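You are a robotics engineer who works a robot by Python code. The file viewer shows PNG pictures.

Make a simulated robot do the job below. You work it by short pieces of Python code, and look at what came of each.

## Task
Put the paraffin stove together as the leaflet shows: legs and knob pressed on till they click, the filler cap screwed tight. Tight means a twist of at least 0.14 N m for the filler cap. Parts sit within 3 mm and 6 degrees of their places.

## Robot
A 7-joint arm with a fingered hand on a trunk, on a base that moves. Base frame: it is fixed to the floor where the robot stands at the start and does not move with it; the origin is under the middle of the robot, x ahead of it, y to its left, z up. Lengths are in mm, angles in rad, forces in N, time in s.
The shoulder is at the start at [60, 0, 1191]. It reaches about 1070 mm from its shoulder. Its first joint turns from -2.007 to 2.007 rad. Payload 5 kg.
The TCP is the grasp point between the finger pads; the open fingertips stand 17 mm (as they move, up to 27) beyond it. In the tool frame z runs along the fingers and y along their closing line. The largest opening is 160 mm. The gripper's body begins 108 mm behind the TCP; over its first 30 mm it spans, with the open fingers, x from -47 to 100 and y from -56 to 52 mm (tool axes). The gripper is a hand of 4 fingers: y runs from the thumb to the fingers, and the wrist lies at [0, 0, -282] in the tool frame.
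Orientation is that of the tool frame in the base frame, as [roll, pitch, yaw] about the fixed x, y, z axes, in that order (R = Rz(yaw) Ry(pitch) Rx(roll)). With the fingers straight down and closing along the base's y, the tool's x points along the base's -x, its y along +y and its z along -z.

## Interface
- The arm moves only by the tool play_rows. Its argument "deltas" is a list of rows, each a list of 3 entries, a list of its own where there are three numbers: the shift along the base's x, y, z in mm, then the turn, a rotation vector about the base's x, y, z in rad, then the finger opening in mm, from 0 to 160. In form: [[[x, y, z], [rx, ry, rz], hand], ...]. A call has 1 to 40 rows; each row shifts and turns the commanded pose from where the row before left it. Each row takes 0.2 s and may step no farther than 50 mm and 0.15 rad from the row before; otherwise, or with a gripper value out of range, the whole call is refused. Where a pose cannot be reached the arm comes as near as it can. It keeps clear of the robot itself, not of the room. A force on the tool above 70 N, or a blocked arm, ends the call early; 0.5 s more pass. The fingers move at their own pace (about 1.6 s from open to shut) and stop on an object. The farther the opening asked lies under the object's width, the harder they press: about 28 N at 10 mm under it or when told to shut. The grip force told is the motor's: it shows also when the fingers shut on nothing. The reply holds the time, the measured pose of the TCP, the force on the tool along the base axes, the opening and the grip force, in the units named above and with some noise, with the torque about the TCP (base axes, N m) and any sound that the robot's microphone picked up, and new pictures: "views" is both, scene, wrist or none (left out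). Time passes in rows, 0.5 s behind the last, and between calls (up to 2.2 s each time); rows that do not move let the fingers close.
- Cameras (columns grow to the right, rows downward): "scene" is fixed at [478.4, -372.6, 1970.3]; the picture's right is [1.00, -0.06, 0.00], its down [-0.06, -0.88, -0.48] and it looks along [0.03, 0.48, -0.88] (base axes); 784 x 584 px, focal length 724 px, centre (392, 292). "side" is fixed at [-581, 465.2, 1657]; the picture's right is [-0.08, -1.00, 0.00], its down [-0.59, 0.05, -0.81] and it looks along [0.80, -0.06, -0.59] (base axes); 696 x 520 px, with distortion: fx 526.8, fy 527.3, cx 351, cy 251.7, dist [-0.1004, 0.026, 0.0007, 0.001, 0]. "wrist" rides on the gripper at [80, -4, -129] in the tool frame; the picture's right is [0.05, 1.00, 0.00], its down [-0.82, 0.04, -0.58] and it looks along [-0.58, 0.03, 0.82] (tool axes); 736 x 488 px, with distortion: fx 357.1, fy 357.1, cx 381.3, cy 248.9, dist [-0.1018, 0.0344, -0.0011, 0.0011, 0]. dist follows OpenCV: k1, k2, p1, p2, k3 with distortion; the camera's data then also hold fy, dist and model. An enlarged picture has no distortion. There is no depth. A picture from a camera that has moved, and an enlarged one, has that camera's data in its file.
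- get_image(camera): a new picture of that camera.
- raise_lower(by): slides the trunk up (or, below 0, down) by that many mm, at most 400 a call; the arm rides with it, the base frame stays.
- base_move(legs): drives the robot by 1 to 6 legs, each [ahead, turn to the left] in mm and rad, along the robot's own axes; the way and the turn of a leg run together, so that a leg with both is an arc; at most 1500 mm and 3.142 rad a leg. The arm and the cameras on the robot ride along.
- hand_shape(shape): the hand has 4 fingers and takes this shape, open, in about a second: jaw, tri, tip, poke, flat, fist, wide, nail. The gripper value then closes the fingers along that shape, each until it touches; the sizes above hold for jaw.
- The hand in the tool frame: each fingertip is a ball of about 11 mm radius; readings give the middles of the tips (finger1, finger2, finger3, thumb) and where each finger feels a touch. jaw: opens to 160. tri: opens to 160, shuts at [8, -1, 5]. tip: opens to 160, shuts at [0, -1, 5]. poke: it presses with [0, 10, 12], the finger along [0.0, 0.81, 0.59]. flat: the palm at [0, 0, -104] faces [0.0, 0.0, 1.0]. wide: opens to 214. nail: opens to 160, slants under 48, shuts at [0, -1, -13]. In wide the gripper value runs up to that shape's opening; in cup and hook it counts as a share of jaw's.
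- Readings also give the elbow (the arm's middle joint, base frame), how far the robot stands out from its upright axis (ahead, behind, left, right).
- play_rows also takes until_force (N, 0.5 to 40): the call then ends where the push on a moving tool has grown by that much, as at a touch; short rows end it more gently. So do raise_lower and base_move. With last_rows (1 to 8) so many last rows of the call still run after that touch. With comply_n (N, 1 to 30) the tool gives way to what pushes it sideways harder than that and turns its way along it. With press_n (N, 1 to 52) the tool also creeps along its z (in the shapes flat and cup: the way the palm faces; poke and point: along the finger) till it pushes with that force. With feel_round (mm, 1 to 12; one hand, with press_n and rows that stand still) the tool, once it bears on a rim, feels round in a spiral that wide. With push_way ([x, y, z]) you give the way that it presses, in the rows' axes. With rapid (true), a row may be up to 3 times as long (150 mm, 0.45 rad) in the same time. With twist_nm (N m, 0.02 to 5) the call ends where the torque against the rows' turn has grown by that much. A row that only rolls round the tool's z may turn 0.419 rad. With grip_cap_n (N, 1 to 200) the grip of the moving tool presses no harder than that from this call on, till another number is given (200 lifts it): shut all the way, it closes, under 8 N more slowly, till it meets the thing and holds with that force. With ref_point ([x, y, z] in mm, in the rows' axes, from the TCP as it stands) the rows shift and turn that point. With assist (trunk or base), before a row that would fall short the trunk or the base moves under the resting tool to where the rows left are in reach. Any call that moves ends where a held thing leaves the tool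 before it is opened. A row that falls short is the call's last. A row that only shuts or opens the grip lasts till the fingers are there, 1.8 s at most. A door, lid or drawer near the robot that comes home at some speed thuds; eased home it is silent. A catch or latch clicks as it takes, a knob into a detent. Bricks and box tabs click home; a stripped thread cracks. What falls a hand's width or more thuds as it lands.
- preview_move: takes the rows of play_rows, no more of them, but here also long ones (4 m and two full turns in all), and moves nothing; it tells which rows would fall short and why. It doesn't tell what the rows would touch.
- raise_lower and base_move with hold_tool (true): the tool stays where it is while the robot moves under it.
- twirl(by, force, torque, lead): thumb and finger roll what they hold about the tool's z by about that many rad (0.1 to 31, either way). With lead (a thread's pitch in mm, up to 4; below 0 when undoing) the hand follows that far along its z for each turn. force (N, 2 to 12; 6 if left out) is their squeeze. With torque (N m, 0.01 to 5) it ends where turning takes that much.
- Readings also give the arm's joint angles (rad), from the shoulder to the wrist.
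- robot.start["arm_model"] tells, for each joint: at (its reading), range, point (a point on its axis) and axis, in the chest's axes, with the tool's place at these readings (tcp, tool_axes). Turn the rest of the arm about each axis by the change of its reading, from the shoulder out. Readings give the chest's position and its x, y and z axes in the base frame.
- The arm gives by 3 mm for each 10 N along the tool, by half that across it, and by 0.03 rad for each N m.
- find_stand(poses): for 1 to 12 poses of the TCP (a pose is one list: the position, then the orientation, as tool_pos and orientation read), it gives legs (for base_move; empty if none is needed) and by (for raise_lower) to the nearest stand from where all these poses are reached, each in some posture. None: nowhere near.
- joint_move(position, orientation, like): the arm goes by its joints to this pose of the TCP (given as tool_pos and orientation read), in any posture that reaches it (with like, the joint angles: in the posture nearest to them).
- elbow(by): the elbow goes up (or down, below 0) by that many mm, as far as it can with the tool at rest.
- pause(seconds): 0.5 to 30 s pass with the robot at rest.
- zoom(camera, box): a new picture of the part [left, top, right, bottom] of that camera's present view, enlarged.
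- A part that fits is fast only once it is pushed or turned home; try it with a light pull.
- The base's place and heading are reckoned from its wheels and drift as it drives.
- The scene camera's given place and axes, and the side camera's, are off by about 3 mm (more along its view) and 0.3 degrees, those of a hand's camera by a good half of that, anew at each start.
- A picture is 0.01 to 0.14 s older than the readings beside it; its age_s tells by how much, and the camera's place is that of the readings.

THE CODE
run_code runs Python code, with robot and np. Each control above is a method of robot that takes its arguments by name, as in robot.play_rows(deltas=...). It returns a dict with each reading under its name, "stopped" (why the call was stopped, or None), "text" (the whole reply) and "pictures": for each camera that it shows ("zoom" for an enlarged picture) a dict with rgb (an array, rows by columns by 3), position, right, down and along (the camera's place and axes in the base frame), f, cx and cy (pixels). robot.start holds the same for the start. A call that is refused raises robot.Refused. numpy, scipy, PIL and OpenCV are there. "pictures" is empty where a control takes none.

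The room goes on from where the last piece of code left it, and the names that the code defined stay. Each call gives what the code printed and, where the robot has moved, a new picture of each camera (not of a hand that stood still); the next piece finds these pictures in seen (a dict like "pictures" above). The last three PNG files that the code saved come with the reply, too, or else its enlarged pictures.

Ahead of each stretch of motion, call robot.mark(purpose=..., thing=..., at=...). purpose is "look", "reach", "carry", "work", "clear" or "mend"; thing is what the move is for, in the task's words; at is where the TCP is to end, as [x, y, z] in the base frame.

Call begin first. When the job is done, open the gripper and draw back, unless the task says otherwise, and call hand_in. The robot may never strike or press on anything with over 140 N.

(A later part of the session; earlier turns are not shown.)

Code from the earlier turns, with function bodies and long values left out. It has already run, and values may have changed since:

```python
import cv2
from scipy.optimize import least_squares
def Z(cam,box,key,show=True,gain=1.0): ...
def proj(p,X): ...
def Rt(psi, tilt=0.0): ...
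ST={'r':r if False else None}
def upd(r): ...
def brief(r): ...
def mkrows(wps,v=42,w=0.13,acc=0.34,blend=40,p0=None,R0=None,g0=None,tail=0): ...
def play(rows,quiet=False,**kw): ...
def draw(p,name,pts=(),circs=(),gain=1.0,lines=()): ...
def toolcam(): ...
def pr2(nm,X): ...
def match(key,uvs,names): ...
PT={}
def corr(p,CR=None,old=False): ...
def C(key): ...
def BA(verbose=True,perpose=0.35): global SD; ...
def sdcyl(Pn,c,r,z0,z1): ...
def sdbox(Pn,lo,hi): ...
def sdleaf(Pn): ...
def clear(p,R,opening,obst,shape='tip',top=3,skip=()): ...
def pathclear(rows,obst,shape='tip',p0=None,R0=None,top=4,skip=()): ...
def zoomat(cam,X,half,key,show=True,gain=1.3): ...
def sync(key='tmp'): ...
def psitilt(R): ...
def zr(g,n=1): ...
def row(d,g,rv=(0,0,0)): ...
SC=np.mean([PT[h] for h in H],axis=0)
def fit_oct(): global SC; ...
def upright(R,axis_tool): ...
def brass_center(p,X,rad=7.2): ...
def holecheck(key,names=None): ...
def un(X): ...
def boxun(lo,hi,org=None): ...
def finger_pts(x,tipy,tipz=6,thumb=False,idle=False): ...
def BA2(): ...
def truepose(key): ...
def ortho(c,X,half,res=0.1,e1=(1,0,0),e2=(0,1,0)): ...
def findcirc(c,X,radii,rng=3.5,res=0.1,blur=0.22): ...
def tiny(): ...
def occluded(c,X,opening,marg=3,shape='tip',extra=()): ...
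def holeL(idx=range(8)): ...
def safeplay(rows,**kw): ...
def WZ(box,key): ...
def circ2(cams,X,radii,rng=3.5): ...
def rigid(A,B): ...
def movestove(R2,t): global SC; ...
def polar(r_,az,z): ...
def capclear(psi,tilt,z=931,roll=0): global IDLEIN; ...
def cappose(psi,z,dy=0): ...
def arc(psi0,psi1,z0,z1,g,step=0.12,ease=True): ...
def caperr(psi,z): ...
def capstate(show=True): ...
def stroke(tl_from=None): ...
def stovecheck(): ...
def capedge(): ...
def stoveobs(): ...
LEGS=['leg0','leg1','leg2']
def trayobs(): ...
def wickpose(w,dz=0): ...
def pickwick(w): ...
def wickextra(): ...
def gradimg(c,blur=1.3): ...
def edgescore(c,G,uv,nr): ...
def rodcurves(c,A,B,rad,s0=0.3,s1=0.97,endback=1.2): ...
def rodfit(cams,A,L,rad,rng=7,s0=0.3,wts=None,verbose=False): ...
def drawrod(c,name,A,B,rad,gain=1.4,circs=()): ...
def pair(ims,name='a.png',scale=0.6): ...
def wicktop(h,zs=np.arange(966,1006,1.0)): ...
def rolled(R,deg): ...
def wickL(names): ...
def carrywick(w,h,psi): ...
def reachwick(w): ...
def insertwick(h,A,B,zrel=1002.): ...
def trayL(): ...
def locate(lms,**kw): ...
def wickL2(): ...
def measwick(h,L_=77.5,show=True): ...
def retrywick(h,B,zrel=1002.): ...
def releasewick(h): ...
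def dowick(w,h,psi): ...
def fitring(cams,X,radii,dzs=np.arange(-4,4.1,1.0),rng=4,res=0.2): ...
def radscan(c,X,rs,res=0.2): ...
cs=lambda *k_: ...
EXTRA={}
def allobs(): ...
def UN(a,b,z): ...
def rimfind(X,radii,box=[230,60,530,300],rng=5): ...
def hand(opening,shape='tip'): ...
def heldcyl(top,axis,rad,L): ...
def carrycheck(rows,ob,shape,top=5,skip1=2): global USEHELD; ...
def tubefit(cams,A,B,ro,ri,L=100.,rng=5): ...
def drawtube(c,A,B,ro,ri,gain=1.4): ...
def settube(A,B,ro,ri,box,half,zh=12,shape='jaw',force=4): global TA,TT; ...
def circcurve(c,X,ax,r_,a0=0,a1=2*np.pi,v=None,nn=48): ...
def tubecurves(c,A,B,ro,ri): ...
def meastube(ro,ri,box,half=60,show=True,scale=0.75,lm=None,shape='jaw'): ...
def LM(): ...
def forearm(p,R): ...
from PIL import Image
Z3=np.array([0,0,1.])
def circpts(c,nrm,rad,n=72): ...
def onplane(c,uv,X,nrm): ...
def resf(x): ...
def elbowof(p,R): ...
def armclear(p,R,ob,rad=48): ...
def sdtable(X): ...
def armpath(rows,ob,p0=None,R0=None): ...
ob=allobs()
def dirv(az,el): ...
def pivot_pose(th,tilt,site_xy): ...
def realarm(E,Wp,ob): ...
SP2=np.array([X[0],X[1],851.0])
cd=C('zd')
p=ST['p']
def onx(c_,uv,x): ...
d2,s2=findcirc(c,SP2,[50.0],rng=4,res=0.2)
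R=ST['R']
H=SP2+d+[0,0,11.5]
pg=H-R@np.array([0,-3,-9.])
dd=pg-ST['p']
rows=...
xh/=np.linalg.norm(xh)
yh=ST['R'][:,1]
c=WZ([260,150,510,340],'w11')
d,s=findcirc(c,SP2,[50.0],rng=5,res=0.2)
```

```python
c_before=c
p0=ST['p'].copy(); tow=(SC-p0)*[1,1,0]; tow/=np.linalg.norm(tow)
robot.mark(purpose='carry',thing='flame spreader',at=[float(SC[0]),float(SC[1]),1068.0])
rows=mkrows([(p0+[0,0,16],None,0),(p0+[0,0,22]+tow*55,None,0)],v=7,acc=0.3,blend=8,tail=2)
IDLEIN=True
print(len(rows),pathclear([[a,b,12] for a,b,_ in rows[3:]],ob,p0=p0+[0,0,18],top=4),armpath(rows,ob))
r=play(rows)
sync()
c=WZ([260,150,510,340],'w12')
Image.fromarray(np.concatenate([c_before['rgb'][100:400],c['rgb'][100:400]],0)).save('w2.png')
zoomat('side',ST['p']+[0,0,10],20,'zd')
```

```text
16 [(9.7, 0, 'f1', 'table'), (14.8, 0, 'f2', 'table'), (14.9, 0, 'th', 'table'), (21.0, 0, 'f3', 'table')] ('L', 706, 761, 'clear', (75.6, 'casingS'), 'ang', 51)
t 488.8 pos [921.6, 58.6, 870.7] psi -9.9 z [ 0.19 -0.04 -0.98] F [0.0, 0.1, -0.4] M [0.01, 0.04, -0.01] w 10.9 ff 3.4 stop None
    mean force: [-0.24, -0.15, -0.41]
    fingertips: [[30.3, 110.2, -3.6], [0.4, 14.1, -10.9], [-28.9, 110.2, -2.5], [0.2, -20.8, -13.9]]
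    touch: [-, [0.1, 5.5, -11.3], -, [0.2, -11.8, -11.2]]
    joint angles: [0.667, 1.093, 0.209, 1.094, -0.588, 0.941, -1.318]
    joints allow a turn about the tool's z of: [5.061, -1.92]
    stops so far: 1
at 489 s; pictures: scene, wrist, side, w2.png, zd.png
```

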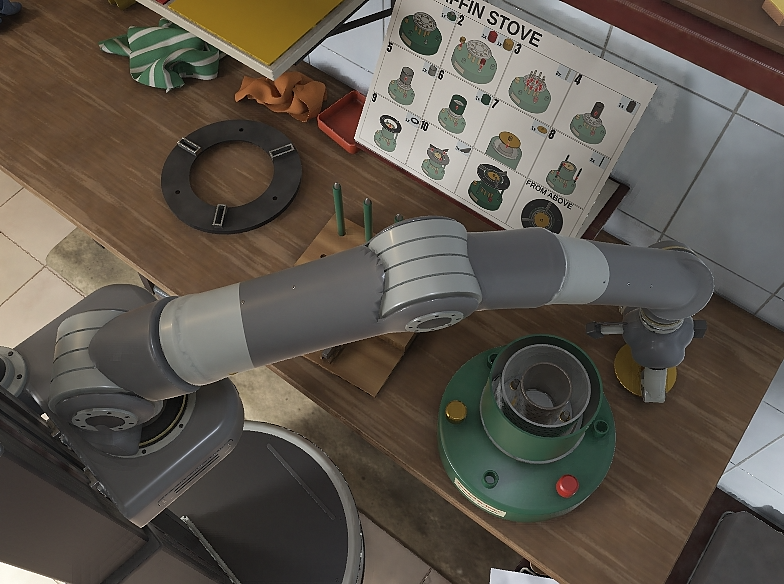

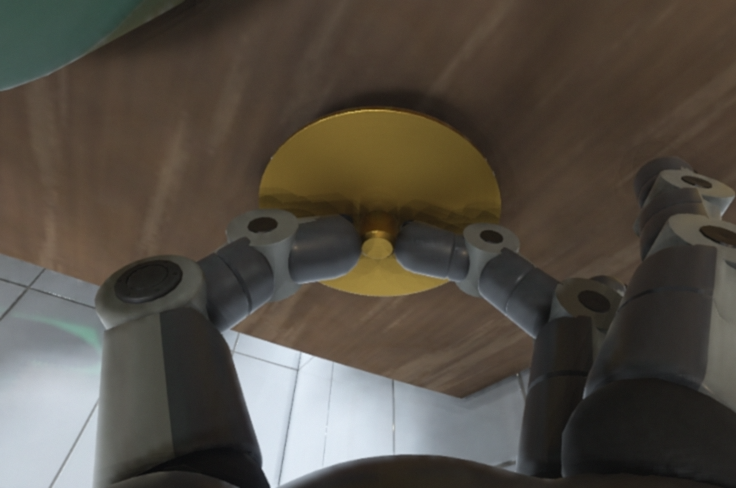

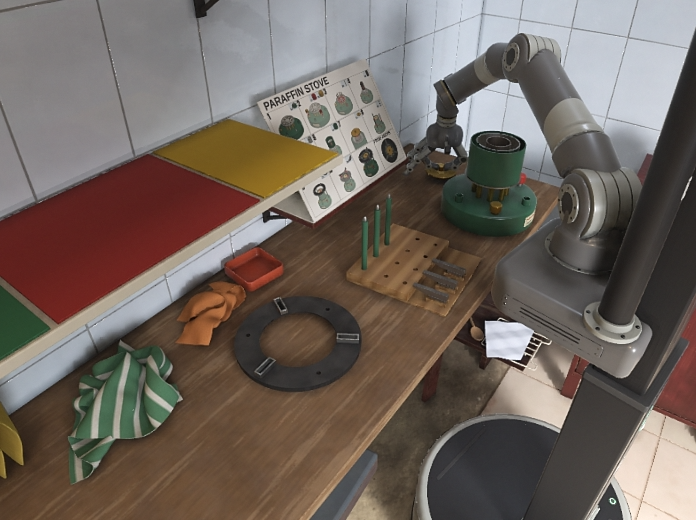

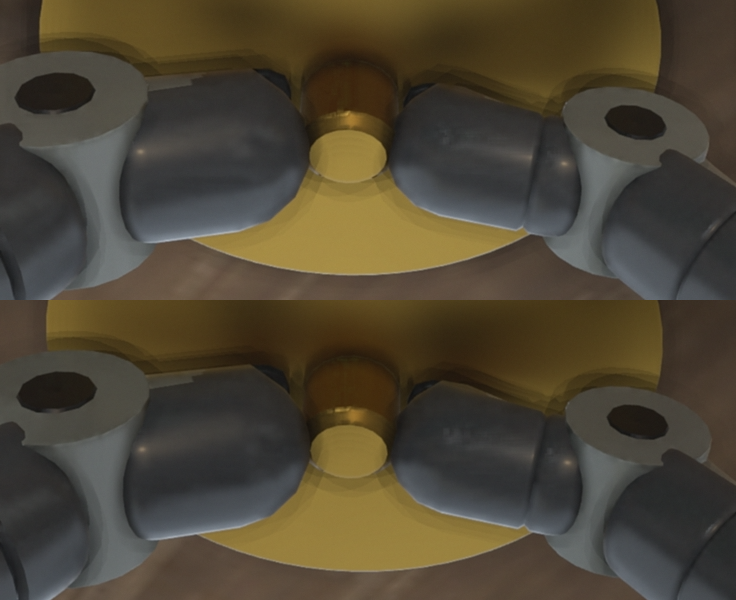

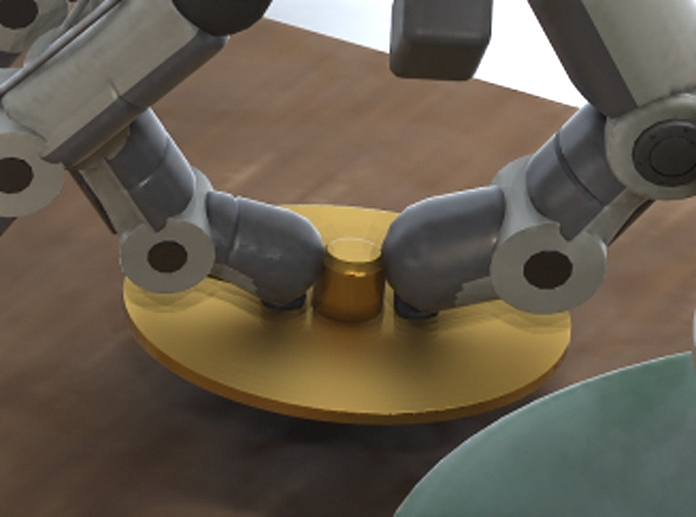

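```python
c_before=c
r=upd(robot.pause(seconds=2.5)); brief(r)
sync()
c=WZ([260,150,510,340],'w13')
a=c_before['rgb'].astype(np.float32).mean(2); b=c['rgb'].astype(np.float32).mean(2)
for nm,sl in (('handle',(slice(190,300),slice(305,395))),('rim',(slice(340,400),slice(230,480))),('thumb',(slice(150,350),slice(0,280)))):
    print(nm,cv2.phaseCorrelate(a[sl].copy(),b[sl].copy()))
Image.fromarray(np.concatenate([c_before['rgb'][100:400],c['rgb'][100:400]],0)).save('w2.png')
```

```text
t 491.3 pos [921.7, 58.7, 870.6] psi -9.9 z [ 0.18 -0.04 -0.98] F [-0.2, 0.0, -0.3] M [0.02, -0.03, 0.03] w 10.9 ff 2.8 stop None
    mean force: [-0.07, -0.1, -0.52]
    fingertips: [[30.3, 110.2, -3.6], [0.4, 14.1, -10.9], [-28.9, 110.2, -2.5], [0.2, -20.8, -13.9]]
    touch: [-, [-0.4, 5.2, -11.1], -, [0.0, -11.2, -12.0]]
    joint angles: [0.667, 1.093, 0.209, 1.094, -0.588, 0.941, -1.318]
    stops so far: 1
handle ((-0.033665578580546196, -0.013648527136808752), 0.8877097511291504)
rim ((0.004799805581740202, 0.010132054451293726), 0.9359749443054199)
thumb ((0.021355730184069444, -0.015256018881714795), 0.9677142876386643)
at 491 s; pictures: scene, wrist, side, w2.png
```

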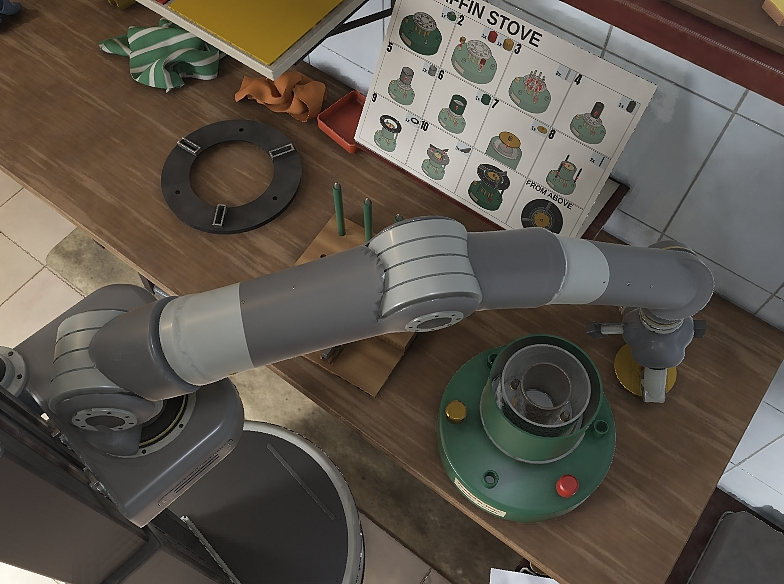

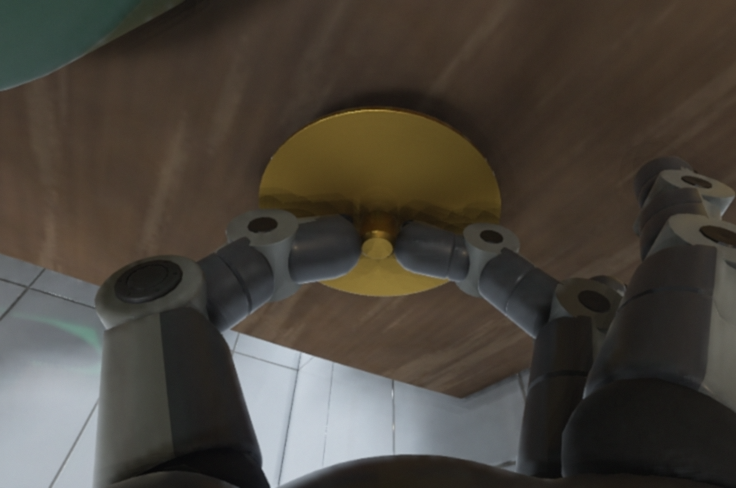

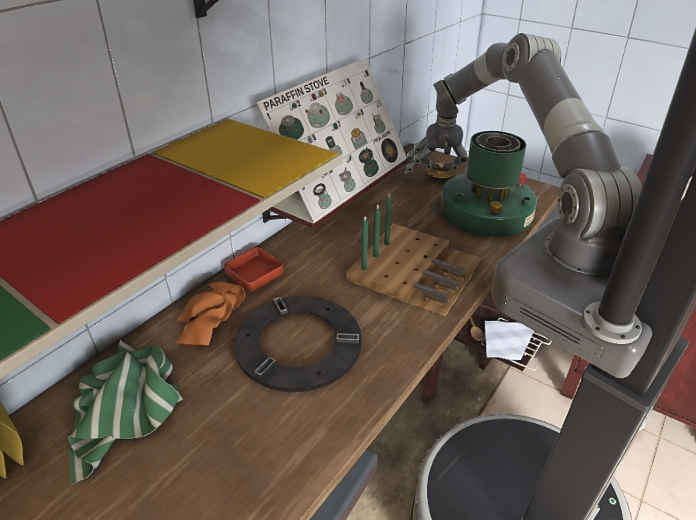

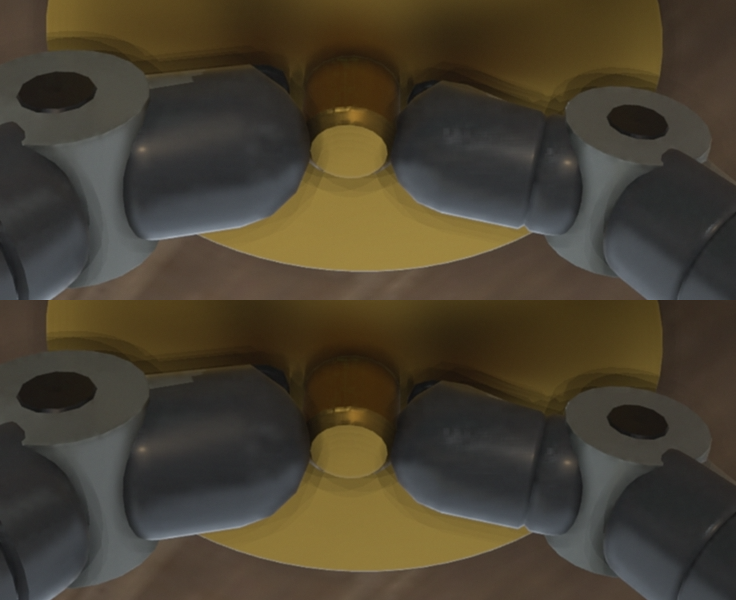

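```python
def edgefit(c,circs_fn,x0,mask=None,half=6,iters=4,n=120,prior=None,minG=2.0):
    g=cv2.GaussianBlur(np.sqrt(c['rgb'].astype(np.float32)),(0,0),1.0); x=np.array(x0,float); Hh,Ww=g.shape[:2]
    from scipy.ndimage import map_coordinates
    for it in range(iters):
        obs=[]
        for k,(cc,nn,rr) in enumerate(circs_fn(x)):
            uv=proj(c,circpts(cc,nn,rr,n)); t=np.roll(uv,-1,0)-np.roll(uv,1,0); t/=np.linalg.norm(t,axis=1)[:,None]; no=np.stack([t[:,1],-t[:,0]],1)
            for i in range(n):
                if not(8<uv[i,0]<Ww-8 and 8<uv[i,1]<Hh-8): continue
                if mask is not None and not mask(k,uv[i]): continue
                s=np.arange(-half,half+.01,0.25); q=uv[i]-0.5+s[:,None]*no[i]
                pr=np.stack([map_coordinates(g[...,j],[q[:,1],q[:,0]],order=1) for j in range(3)],1); G=np.linalg.norm(np.gradient(pr,axis=0),axis=1)*4*10
                j=G.argmax()
                if G[j]>minG and 0<j<len(s)-1: obs.append((k,i,uv[i]+s[j]*no[i],no[i]))
        def res(x):
            U_=[proj(c,circpts(cc,nn,rr,n)) for cc,nn,rr in circs_fn(x)]
            o=[(U_[k][i]-q)@no for k,i,q,no in obs]
            return np.concatenate([o,prior(x)]) if prior else np.array(o)
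        s_=least_squares(res,x,loss='cauchy',f_scale=0.7); x=s_.x; half=max(2.5,half*0.6)
    return x,len(obs),float(np.median(np.abs(s_.fun)))
def sprfit(c,x0):
    R=ST['R'];p=ST['p']
    def fn(x):
        nn=np.array([x[3],x[4],1.]);nn/=np.linalg.norm(nn); return [(x[:3],nn,50.0),(x[:3]+14.1*nn,nn,6.0),(x[:3]-3*nn,nn,50.0)]
    cen=proj(c,x0[:3])
    def mask(k,uv):
        if k==0: return uv[1]<cen[1]-35 or (uv[1]>cen[1]+60 and abs(uv[0]-cen[0])<95)
        if k==2: return uv[1]<cen[1]-90
        return True
    x,n_,e=edgefit(c,fn,x0,mask=mask,half=9,iters=5); return x,n_,e,fn(x)
c=WZ([230,90,530,320],'w13')
X0=ST['p']+ST['R']@np.array([0.7,-2,1.0])
x,n_,e,cc=sprfit(c,[*X0,0.0,0.03]); print(x,n_,e)
TT=ST['R'].T@(x[:3]-ST['p']); TA=ST['R'].T@cc[0][1]; print(TT,TA)
draw(c,'w2.png',circs=[(a,r_,n__) for a,n__,r_ in cc],gain=1.4)
```

```text
[918.81  57.76 870.1   -0.    -0.02] 232 0.2451807702258853
[ 2.04 -1.41 -0.4 ] [-0.18 -0.02 -0.98]
at 491 s; pictures: w2.png
```

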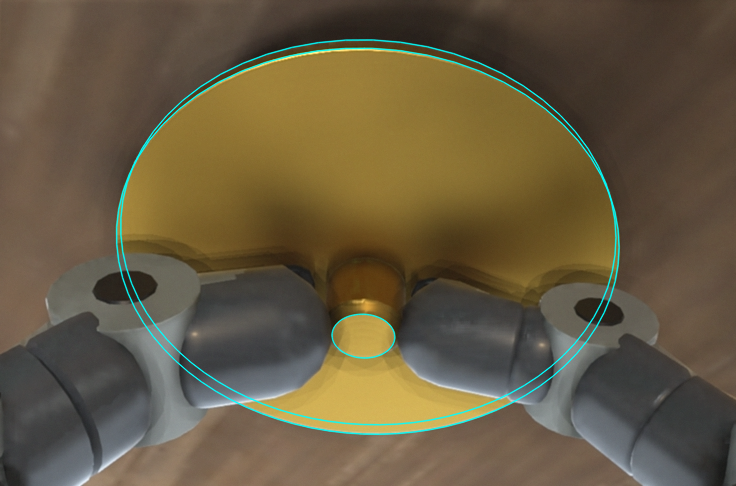

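```python
HELD=np.concatenate([heldcyl(TT+TA*0.5,TA,50,4.1),heldcyl(TT-TA*3,TA,30,8)])
Rq=upright(ST['R'],TA); p0=ST['p'].copy()
pt=SC*[1,1,0]+[0,0,1087]-Rq@TT
rows=mkrows([(np.array([905,51,990.]),Rq,0),(np.array([868,36,1100.]),Rq,0),(pt+[30,13,8],Rq,0),(pt,Rq,0)],v=17,acc=0.17,blend=45,tail=0)
USEHELD=True
print(len(rows),pathclear([[a,b,12] for a,b,_ in rows],ob,top=6),armpath(rows,ob)); USEHELD=False
robot.mark(purpose='carry',thing='flame spreader',at=[float(x) for x in pt-[0,0,19]])
r=play(rows)
sync()
c=WZ([170,20,600,330],'w11')
Image.fromarray(c['rgb']).save('w2.png')
```

```text
30 [(4.7, 29, 'f2', 'casingS'), (4.7, 29, 'f2', 'innerS'), (4.7, 29, 'f2', 'outerS'), (5.4, 29, 'th', 'casingS'), (5.4, 29, 'th', 'innerS'), (5.4, 29, 'th', 'outerS')] ('L', 515, 707, 'clear', (58.5, 'high'), 'ang', 50)
t 497.6 pos [705.8, -33.4, 1088.0] psi -9.8 z [ 0.18 -0.05 -0.98] F [-0.4, 0.0, -0.4] M [0.0, 0.0, -0.03] w 10.4 ff 3.1 stop None
    fingertips: [[30.2, 110.7, -2.8], [0.4, 14.1, -10.9], [-29.8, 110.7, -3.7], [0.2, -20.8, -13.9]]
    touch: [-, [-0.1, 5.7, -10.9], -, [0.2, -9.9, -11.9]]
    joint angles: [0.876, 0.267, 0.234, 1.911, -0.414, 0.927, -1.494]
    joints allow a turn about the tool's z of: [6.283, -1.92]
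    stops so far: 1
at 498 s; pictures: scene, wrist, side, w2.png
```

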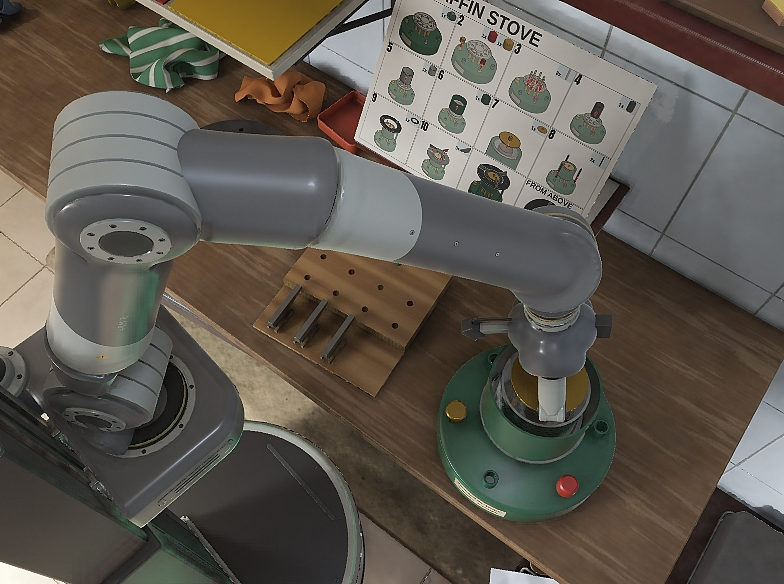

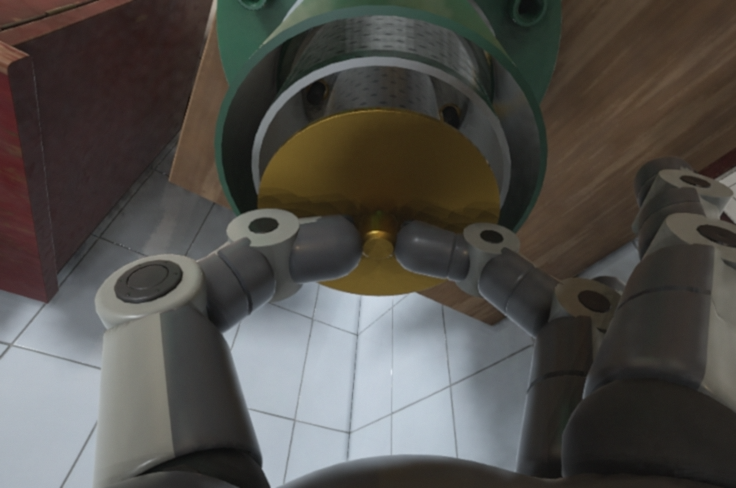

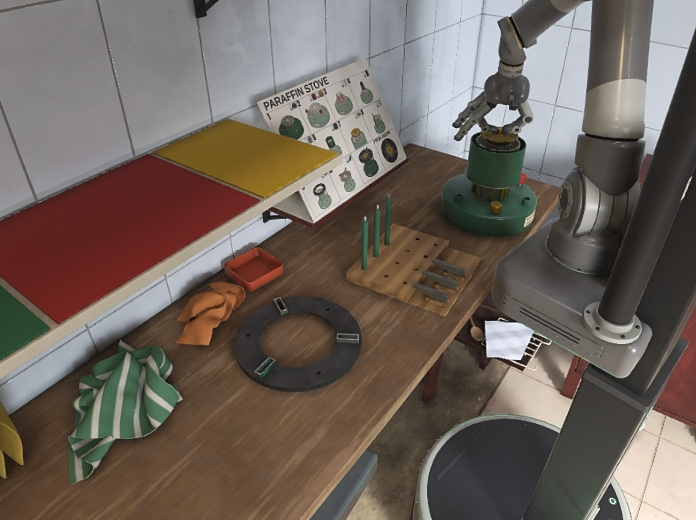

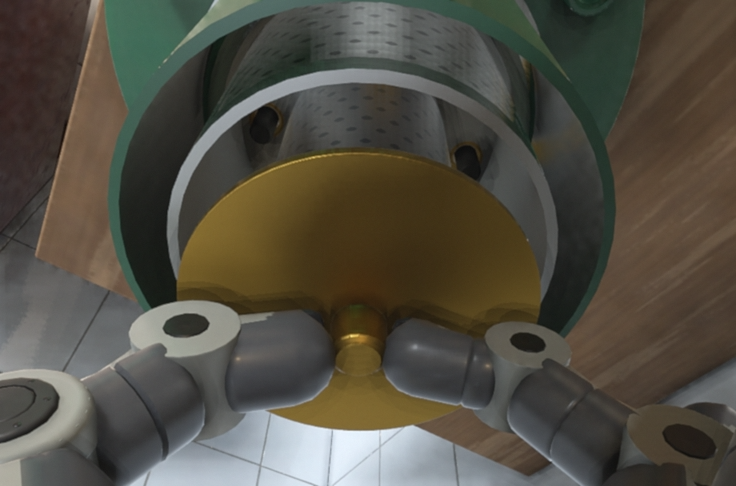

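```python
TOP=SC*[1,1,0]+[0,0,1064.7]
def rimsfit(c,maskf=None):
    fn=lambda x:[(x,Z3,r_) for r_ in (56,59,72,74.9)]
    return edgefit(c,fn,TOP,mask=maskf,half=5,iters=4,prior=lambda x:[(x[2]-TOP[2])/1.0])
xr,n_,e=rimsfit(c,lambda k,uv:uv[1]<290); print('rims',xr-TOP,n_,e)
cb=c; c=WZ([230,90,530,320],'w13')
x,n_,e,cc=sprfit(c,[*(ST['p']+ST['R']@TT),0.0,0.0]); print('disk',x[:3]-TOP,x[3:],n_,e, ST['R'].T@(x[:3]-ST['p']))
print('wrist rel',x[:3]-xr)
zs_=corr(zoomat('scene',TOP+[0,0,5],62,'zs',show=False)); zd_=corr(zoomat('side',TOP+[0,0,5],36,'zd',show=False))
for c_ in (zs_,zd_):
    d1,s1=findcirc(c_,TOP,(56,59,72,74.9),rng=4,res=0.2); d2,s2=findcirc(c_,x[:3],(50,),rng=4,res=0.2); print(d1,s1,x[:3]+d2-TOP,s2,'rel',x[:3]+d2-TOP-d1)
draw(cb,'a.png',circs=[(xr,r_) for r_ in (56,59,72,74.9)]+[(x[:3],50)])
draw(zs_,'b.png',circs=[(TOP,r_) for r_ in (34,59,74.9)]+[(x[:3],50)],gain=1.3)
draw(zd_,'c.png',circs=[(TOP,r_) for r_ in (34,59,74.9)]+[(x[:3],50)],gain=1.3)
```

```text
rims [ 0.29 -1.17 -0.82] 111 0.8374168000179996
disk [-1.71  1.14 24.18] [0.01 0.03] 214 0.26139561915508347 [ 1.96 -1.47 -0.47]
wrist rel [-2.01  2.3  25.  ]
[-0.8  0.2  0. ] 0.47228458523750305 [-0.71 -0.46 24.18] 0.4878275394439697 rel [ 0.09 -0.66 24.18]
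[-1.4 -0.2  0. ] 0.5772368907928467 [-3.91  2.54 24.18] 0.29813259840011597 rel [-2.51  2.74 24.18]
at 498 s; pictures: a.png, b.png, c.png
```

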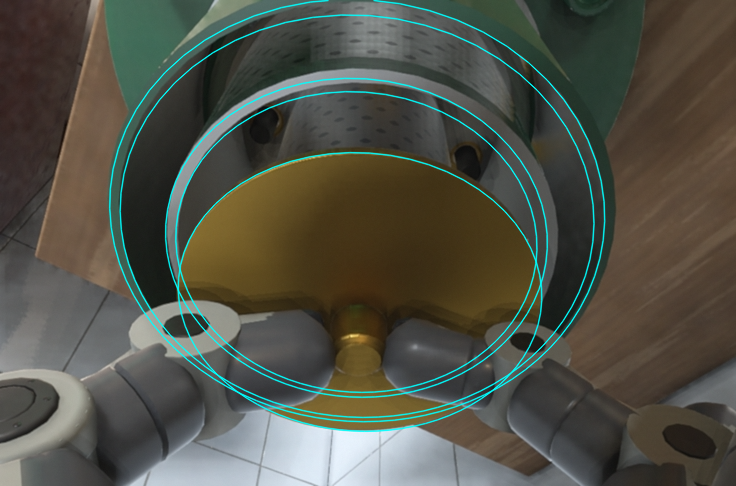

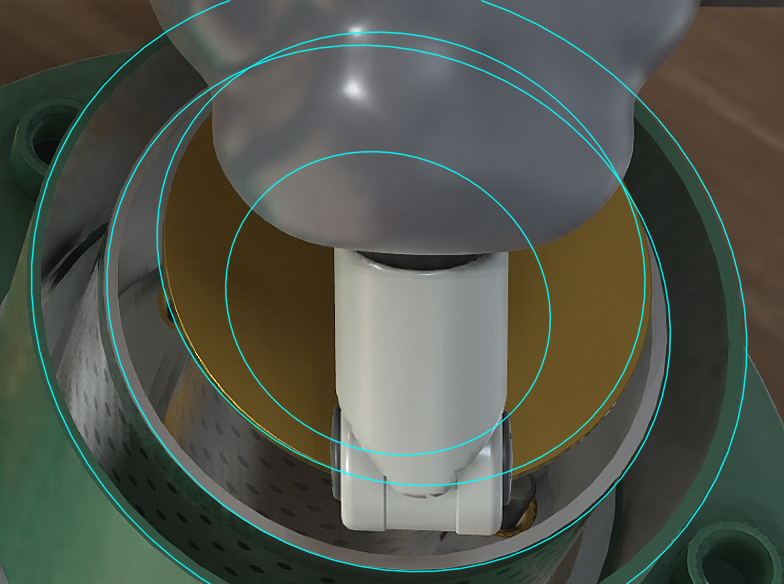

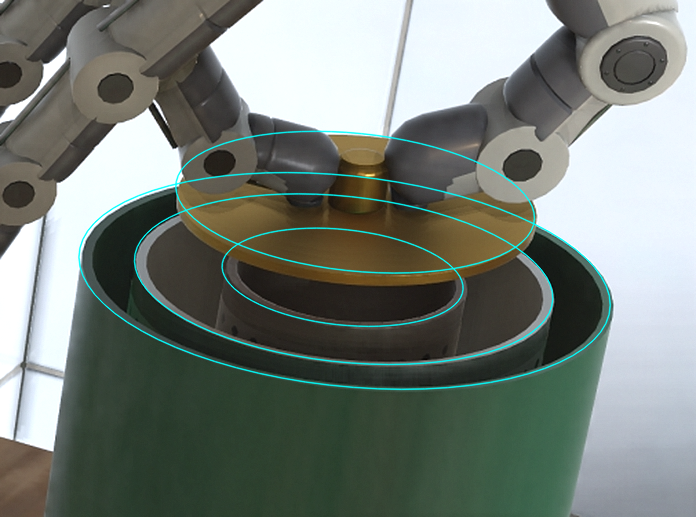

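```python
best=[]
for dz in np.arange(-2,4.1,0.5):
    d1,s1=findcirc(cb,TOP+[0,0,dz],(56,59,72,74.9),rng=6,res=0.25,blur=0.3); best.append((s1,dz,d1))
best.sort(key=lambda t:-t[0]); print(best[:3])
s1,dz,d1=best[0]
fn=lambda x:[(x,Z3,r_) for r_ in (56,59,72,74.9)]
xr,n_,e=edgefit(cb,fn,TOP+d1+[0,0,dz],mask=lambda k,uv:uv[1]<290,half=3,iters=3); print(xr-TOP,n_,e,'rel',x[:3]-xr)
draw(cb,'a.png',circs=[(xr,r_) for r_ in (56,59,72,74.9)]+[(x[:3],50)])
tiny(); draw(cb,'a.png',circs=[(xr,r_) for r_ in (56,59,72,74.9)]+[(x[:3],50)])
```

```text
[(0.4144894480705261, np.float64(1.0), array([-2.25,  0.75,  0.  ])), (0.41392970085144043, np.float64(1.5), array([-2.5 ,  0.75,  0.  ])), (0.400463730096817, np.float64(0.5), array([-2.25,  0.75,  0.  ]))]
[-2.41  0.86  1.68] 220 0.5128933694541864 rel [ 0.7   0.28 22.5 ]
at 498 s; pictures: t.png, a.png
```

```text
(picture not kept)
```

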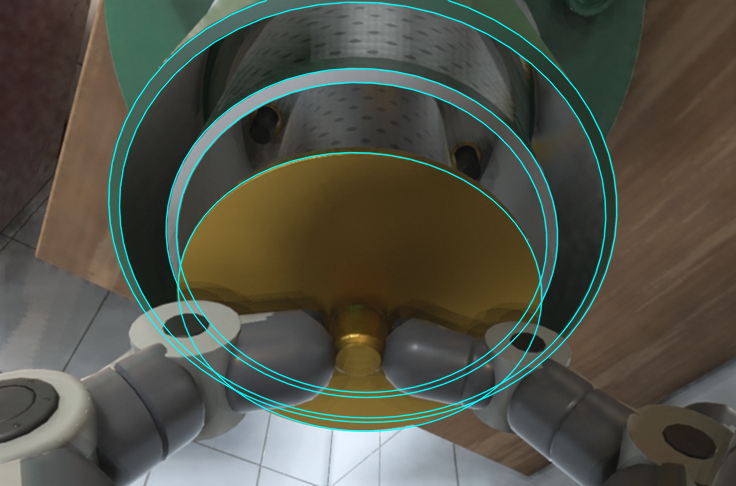

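```python
z0=ST['r']['tool_pos'][2]
rows=[row([-0.5,0,-5],0),row([0,0,-5],0)]+[row([0,0,z],0) for z in (-3,-2.5,-2,-1.5,-1,-1,-1)]
r=play(rows,until_force=2.0)
print('sank',z0-r['tool_pos'][2])
sync(); cb=WZ([170,20,600,330],'w11')
zd_=corr(zoomat('side',TOP+[0,0,5],36,'zd',show=False))
draw(zd_,'c.png',circs=[(TOP+[0,0,3],50)],gain=1.3)
Image.fromarray(cb['rgb']).save('w2.png')
```

```text
t 499.8 pos [705.9, -32.6, 1068.3] psi -9.8 z [ 0.18 -0.05 -0.98] F [0.0, -1.1, 0.6] M [0.01, -0.01, 0.03] w 10.9 ff 2.9 stop stopped in row 9: the force on the tool changed by as much as was asked; the commanded pose now lies on the row's line, as far along as the tool got
    fingertips: [[30.2, 110.7, -2.8], [0.0, 13.8, -12.4], [-29.8, 110.7, -3.7], [0.2, -20.8, -13.9]]
    touch: [-, [1.1, 6.4, -11.1], -, [-0.5, -10.5, -11.5]]
    joint angles: [0.869, 0.295, 0.229, 1.934, -0.412, 0.873, -1.464]
    joints allow a turn about the tool's z of: [6.283, -1.92]
    stops so far: 1
    stopped in row 9: the force on the tool changed by as much as was asked; the commanded pose now lies on the row's line, as far along as the tool got
sank 19.700000000000045
at 500 s; pictures: scene, wrist, side, c.png, w2.png
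```

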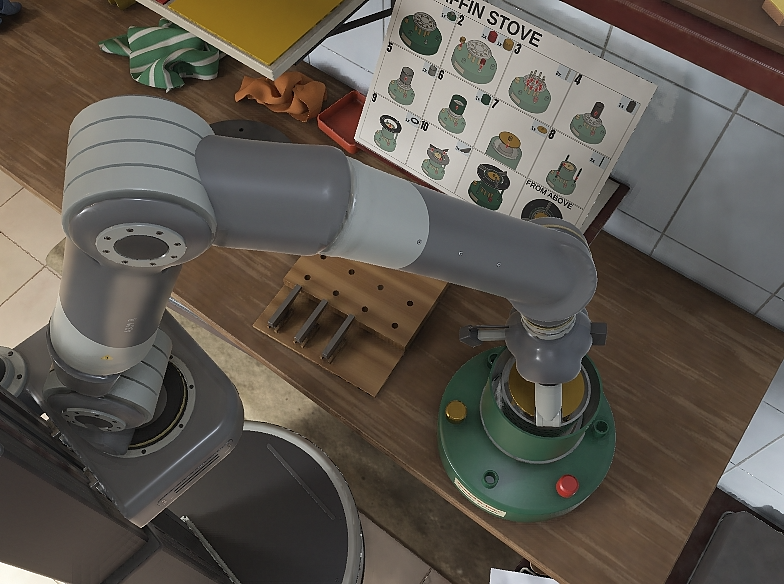

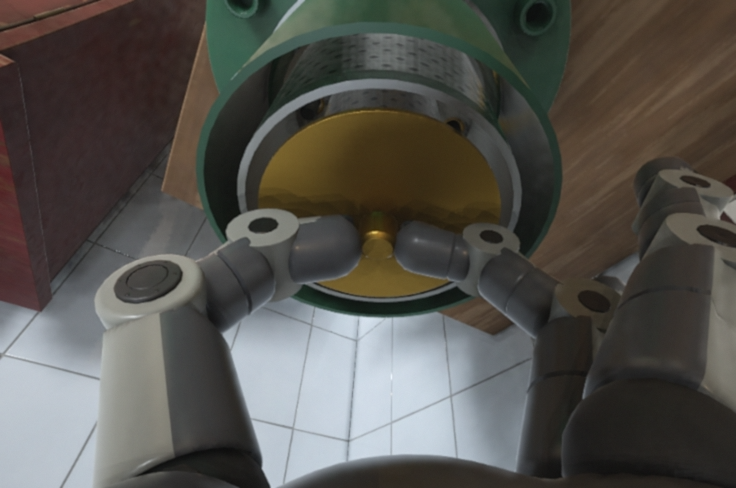

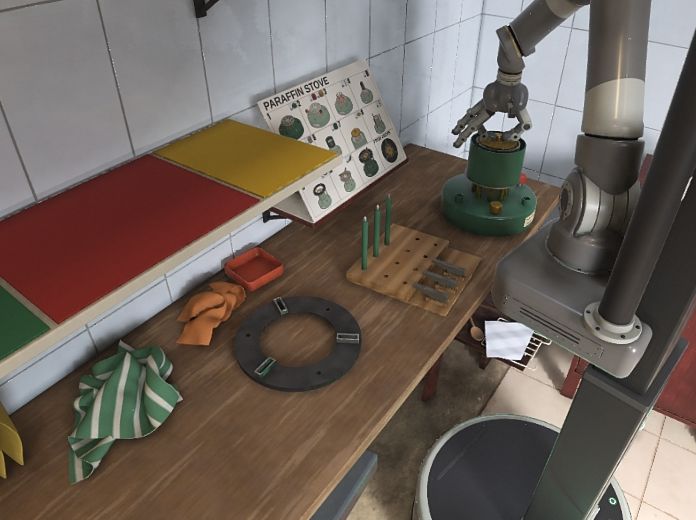

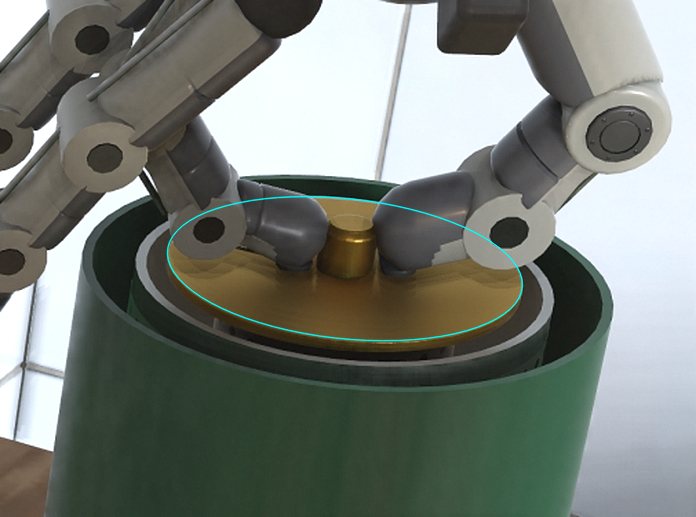

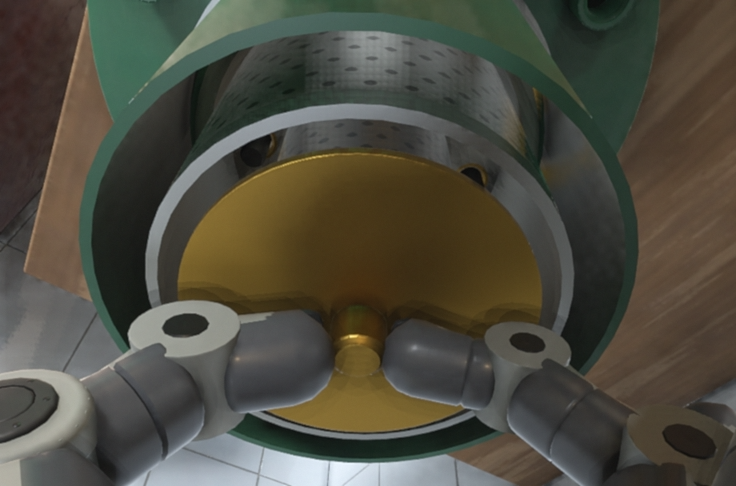

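```python
HELD=None; IDLEIN=False
p0=ST['p'].copy()
robot.mark(purpose='clear',thing='flame spreader',at=[float(x) for x in p0+[-10,12,50]])
rows=[row([0,0,0.5],24),row([0,0,1.5],30),row([0,0,6],30)]+mkrows([(p0+[0,0,28],None,32),(p0+[-12,14,52],None,40)],p0=p0+[0,0,8],g0=30,v=20,acc=0.5,blend=10)
r=play(rows,quiet=True)
r=upd(robot.hand_shape(shape='tip')); ST['g']=160
EXTRA['sprS']=(SC.copy(),50,1060,1067.8); EXTRA['sprH']=(SC.copy(),8,1060,1082)
sync(); ob=allobs()
Rl=rolled(Rt(35,0),-4.2); G0=PT['leg0']*[1,1,0]+[0,0,990]; pl=G0-Rl@np.array([0,-0.3,5])
ph=pl+[0,0,48]
rows=mkrows([(ph+[45,-60,55],Rl,40),(ph,Rl,32)],v=42,acc=0.34,blend=50,tail=0)
print(len(rows),pathclear(rows,ob,top=5),armpath(rows,ob)); print(clear(pl,Rl,30,ob,top=6))
zs_=corr(zoomat('scene',TOP+[0,0,5],62,'zs',show=False)); zd_=corr(zoomat('side',TOP+[0,0,5],36,'zd',show=False))
X,e,sc=fitring([zs_,zd_],TOP+[0,0,3],[50.0]); print('spreader',X-TOP,e,sc)
tiny()
```

```text
15 [(17.8, 14, 'th', 'leg0'), (19.7, 14, 'f2', 'leg0'), (21.3, 13, 'th', 'leg1'), (31.6, 3, 'th', 'sprS'), (31.9, 4, 'th', 'casingS')] ('L', 465, 512, 'clear', (77.0, 'high'), 'ang', 52)
[(2.3, 'th', 'leg1'), (7.3, 'f2', 'leg0'), (7.7, 'th', 'leg0'), (47.0, 'th', 'leg2'), (51.2, 'palm', 'shelf'), (58.7, 'wrist', 'shelf')]
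spreader [-0.64  0.02  2.78] [0.25, 0.25] [0.66, 0.9]
at 504 s; pictures: scene, wrist, side, t.png
```

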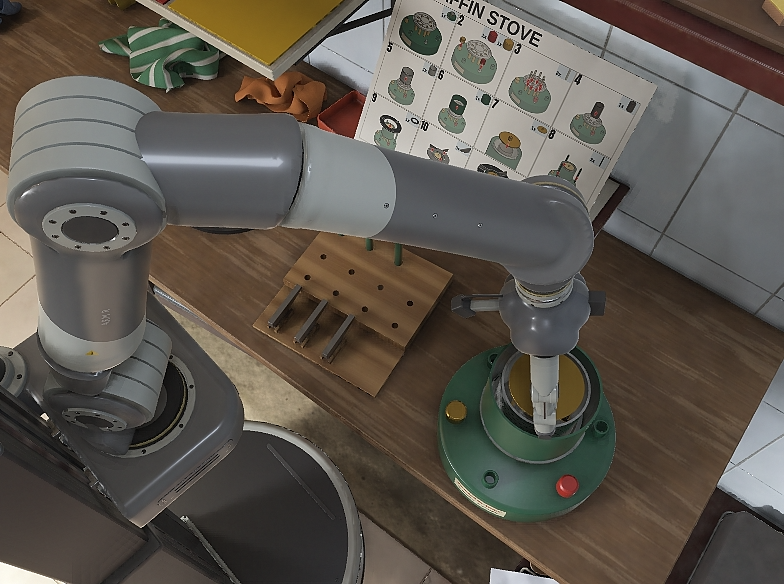

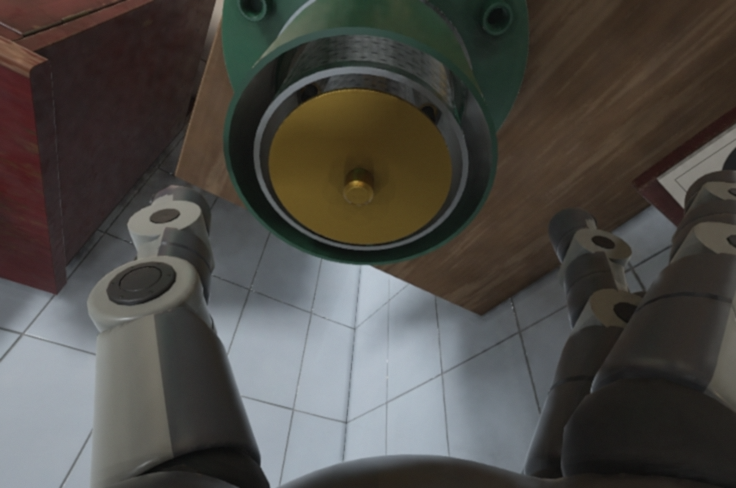

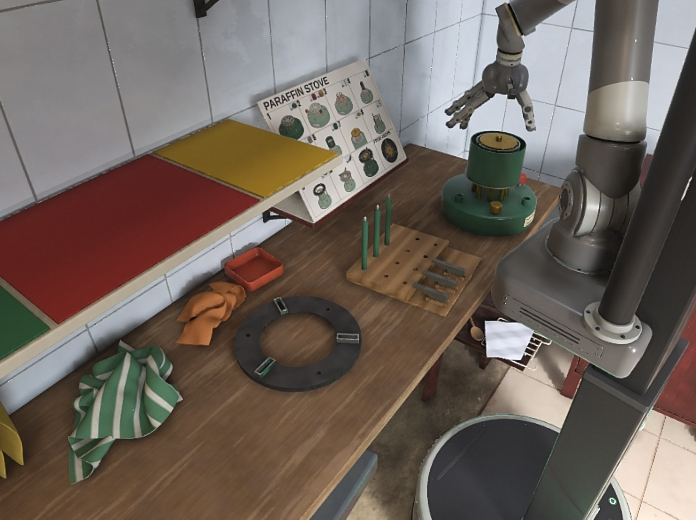

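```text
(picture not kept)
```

```python
for psi in (10,15,20,25,30):
    Rl=rolled(Rt(psi,0),-4.2); pl=G0-Rl@np.array([0,-0.3,5]); print(psi,[x_ for x_ in clear(pl,Rl,30,ob,top=6) if x_[2]!='leg0'][:3], clear(pl+[0,0,35],Rl,30,ob,top=2))
def polar_(r,az,z): return np.array([SC[0]+r*np.cos(np.radians(az)),SC[1]+r*np.sin(np.radians(az)),z])
for psi in (20,35,50):
    Rl=rolled(Rt(psi,0),-4.2); pa=PT['sockA']*[1,1,0]+[0,0,1047]-Rl@np.array([0,-0.3,5]); print('A',psi,clear(pa,Rl,30,ob,top=3),armclear(pa,Rl,ob))
zd_=corr(zoomat('side',PT['leg1']-[0,0,60],65,'zd',show=False))
draw(zd_,'c.png',pts=[PT[k] for k in LEGS],circs=[(PT[k]*[1,1,0]+[0,0,z],7) for k in LEGS for z in (865.3,1002)],gain=1.3)
```

```text
10 [(20.9, 'f3', 'leaf'), (21.7, 'th', 'leg1'), (31.7, 'f3', 'ledge')] [(9.6, 'th', 'leg0'), (10.3, 'f2', 'leg0')]
15 [(17.8, 'th', 'leg1'), (30.5, 'f3', 'leaf'), (38.1, 'f3', 'ledge')] [(9.6, 'th', 'leg0'), (10.3, 'f2', 'leg0')]
20 [(14.0, 'th', 'leg1'), (40.4, 'f3', 'leaf'), (44.8, 'palm', 'shelf')] [(9.6, 'th', 'leg0'), (10.3, 'f2', 'leg0')]
25 [(10.1, 'th', 'leg1'), (46.5, 'palm', 'shelf'), (50.4, 'f3', 'leaf')] [(9.6, 'th', 'leg0'), (10.3, 'f2', 'leg0')]
30 [(6.1, 'th', 'leg1'), (48.7, 'palm', 'shelf'), (50.7, 'th', 'leg2')] [(9.6, 'th', 'leg0'), (10.3, 'f2', 'leg0')]
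A 20 [(6.9, 'f2', 'casingS'), (7.4, 'f3', 'casingS'), (19.5, 'f3', 'outerS')] (503, [(191.0, 'high'), (224.0, 'casingS')], 59)
A 35 [(17.5, 'f2', 'casingS'), (27.0, 'f3', 'casingS'), (30.5, 'th', 'casingS')] (507, [(189.1, 'high'), (223.3, 'casingS')], 60)
A 50 [(23.8, 'th', 'casingS'), (24.8, 'f2', 'casingS'), (39.7, 'th', 'outerS')] (510, [(186.3, 'high'), (222.6, 'casingS')], 60)
at 504 s; pictures: c.png
```

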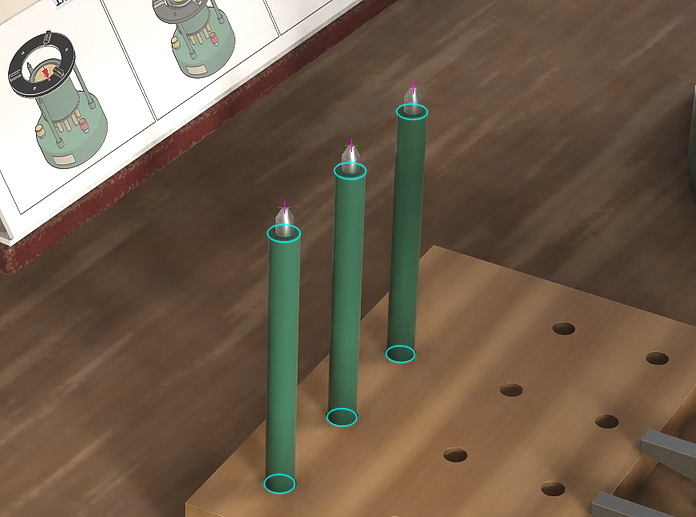

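```python
PL=np.array([0,-0.3,5.])
Rl=rolled(Rt(15,0),-4.2); pl=G0-Rl@PL; ph=pl+[0,0,42]
rows=mkrows([(ph+[35,-55,55],Rl,40),(ph,Rl,32)],v=42,acc=0.34,blend=50,tail=0)
print(len(rows),pathclear(rows,ob,top=4),armpath(rows,ob))
robot.mark(purpose='reach',thing='leg',at=[float(x) for x in pl])
r=play(rows,grip_cap_n=26)
sync(); c=WZ([290,110,480,260],'w11')
Sh=PT['leg0']*[1,1,0]+[0,0,1002]
d,s=findcirc(c,Sh,[6.8],rng=5,res=0.1); print(d,s,radscan(c,Sh+d,np.arange(3,8,0.1),res=0.1))
draw(c,'w2.png',circs=[(Sh+d,6.8)],pts=[PT['leg0']+d],gain=1.3)
```

```text
15 [(13.9, 14, 'th', 'leg0'), (15.2, 14, 'f2', 'leg0'), (24.4, 13, 'th', 'leg1'), (30.9, 3, 'th', 'casingS')] ('L', 458, 512, 'clear', (86.7, 'high'), 'ang', 50)
t 507.0 pos [432.4, 359.0, 1037.1] psi 14.6 z [-0.02  0.07 -1.  ] F [-0.7, 0.2, 0.6] M [-0.02, 0.0, 0.0] w 32.6 ff 0.1 stop None
    fingertips: [[30.5, 122.3, -11.0], [0.2, 26.7, 6.2], [-29.9, 122.2, -11.6], [-0.1, -28.9, 3.7]]
    joint angles: [0.286, 0.311, 0.606, 2.049, -0.419, 0.922, -0.955]
    joints allow a turn about the tool's z of: [4.189, -2.443]
    stops so far: 1
[-0.9  1.1  0. ] 0.7120720148086548 [(3.2, 0.35), (4.0, 0.49), (4.4, 0.48), (7.0, 0.76)]
at 507 s; pictures: scene, wrist, side, w2.png
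```

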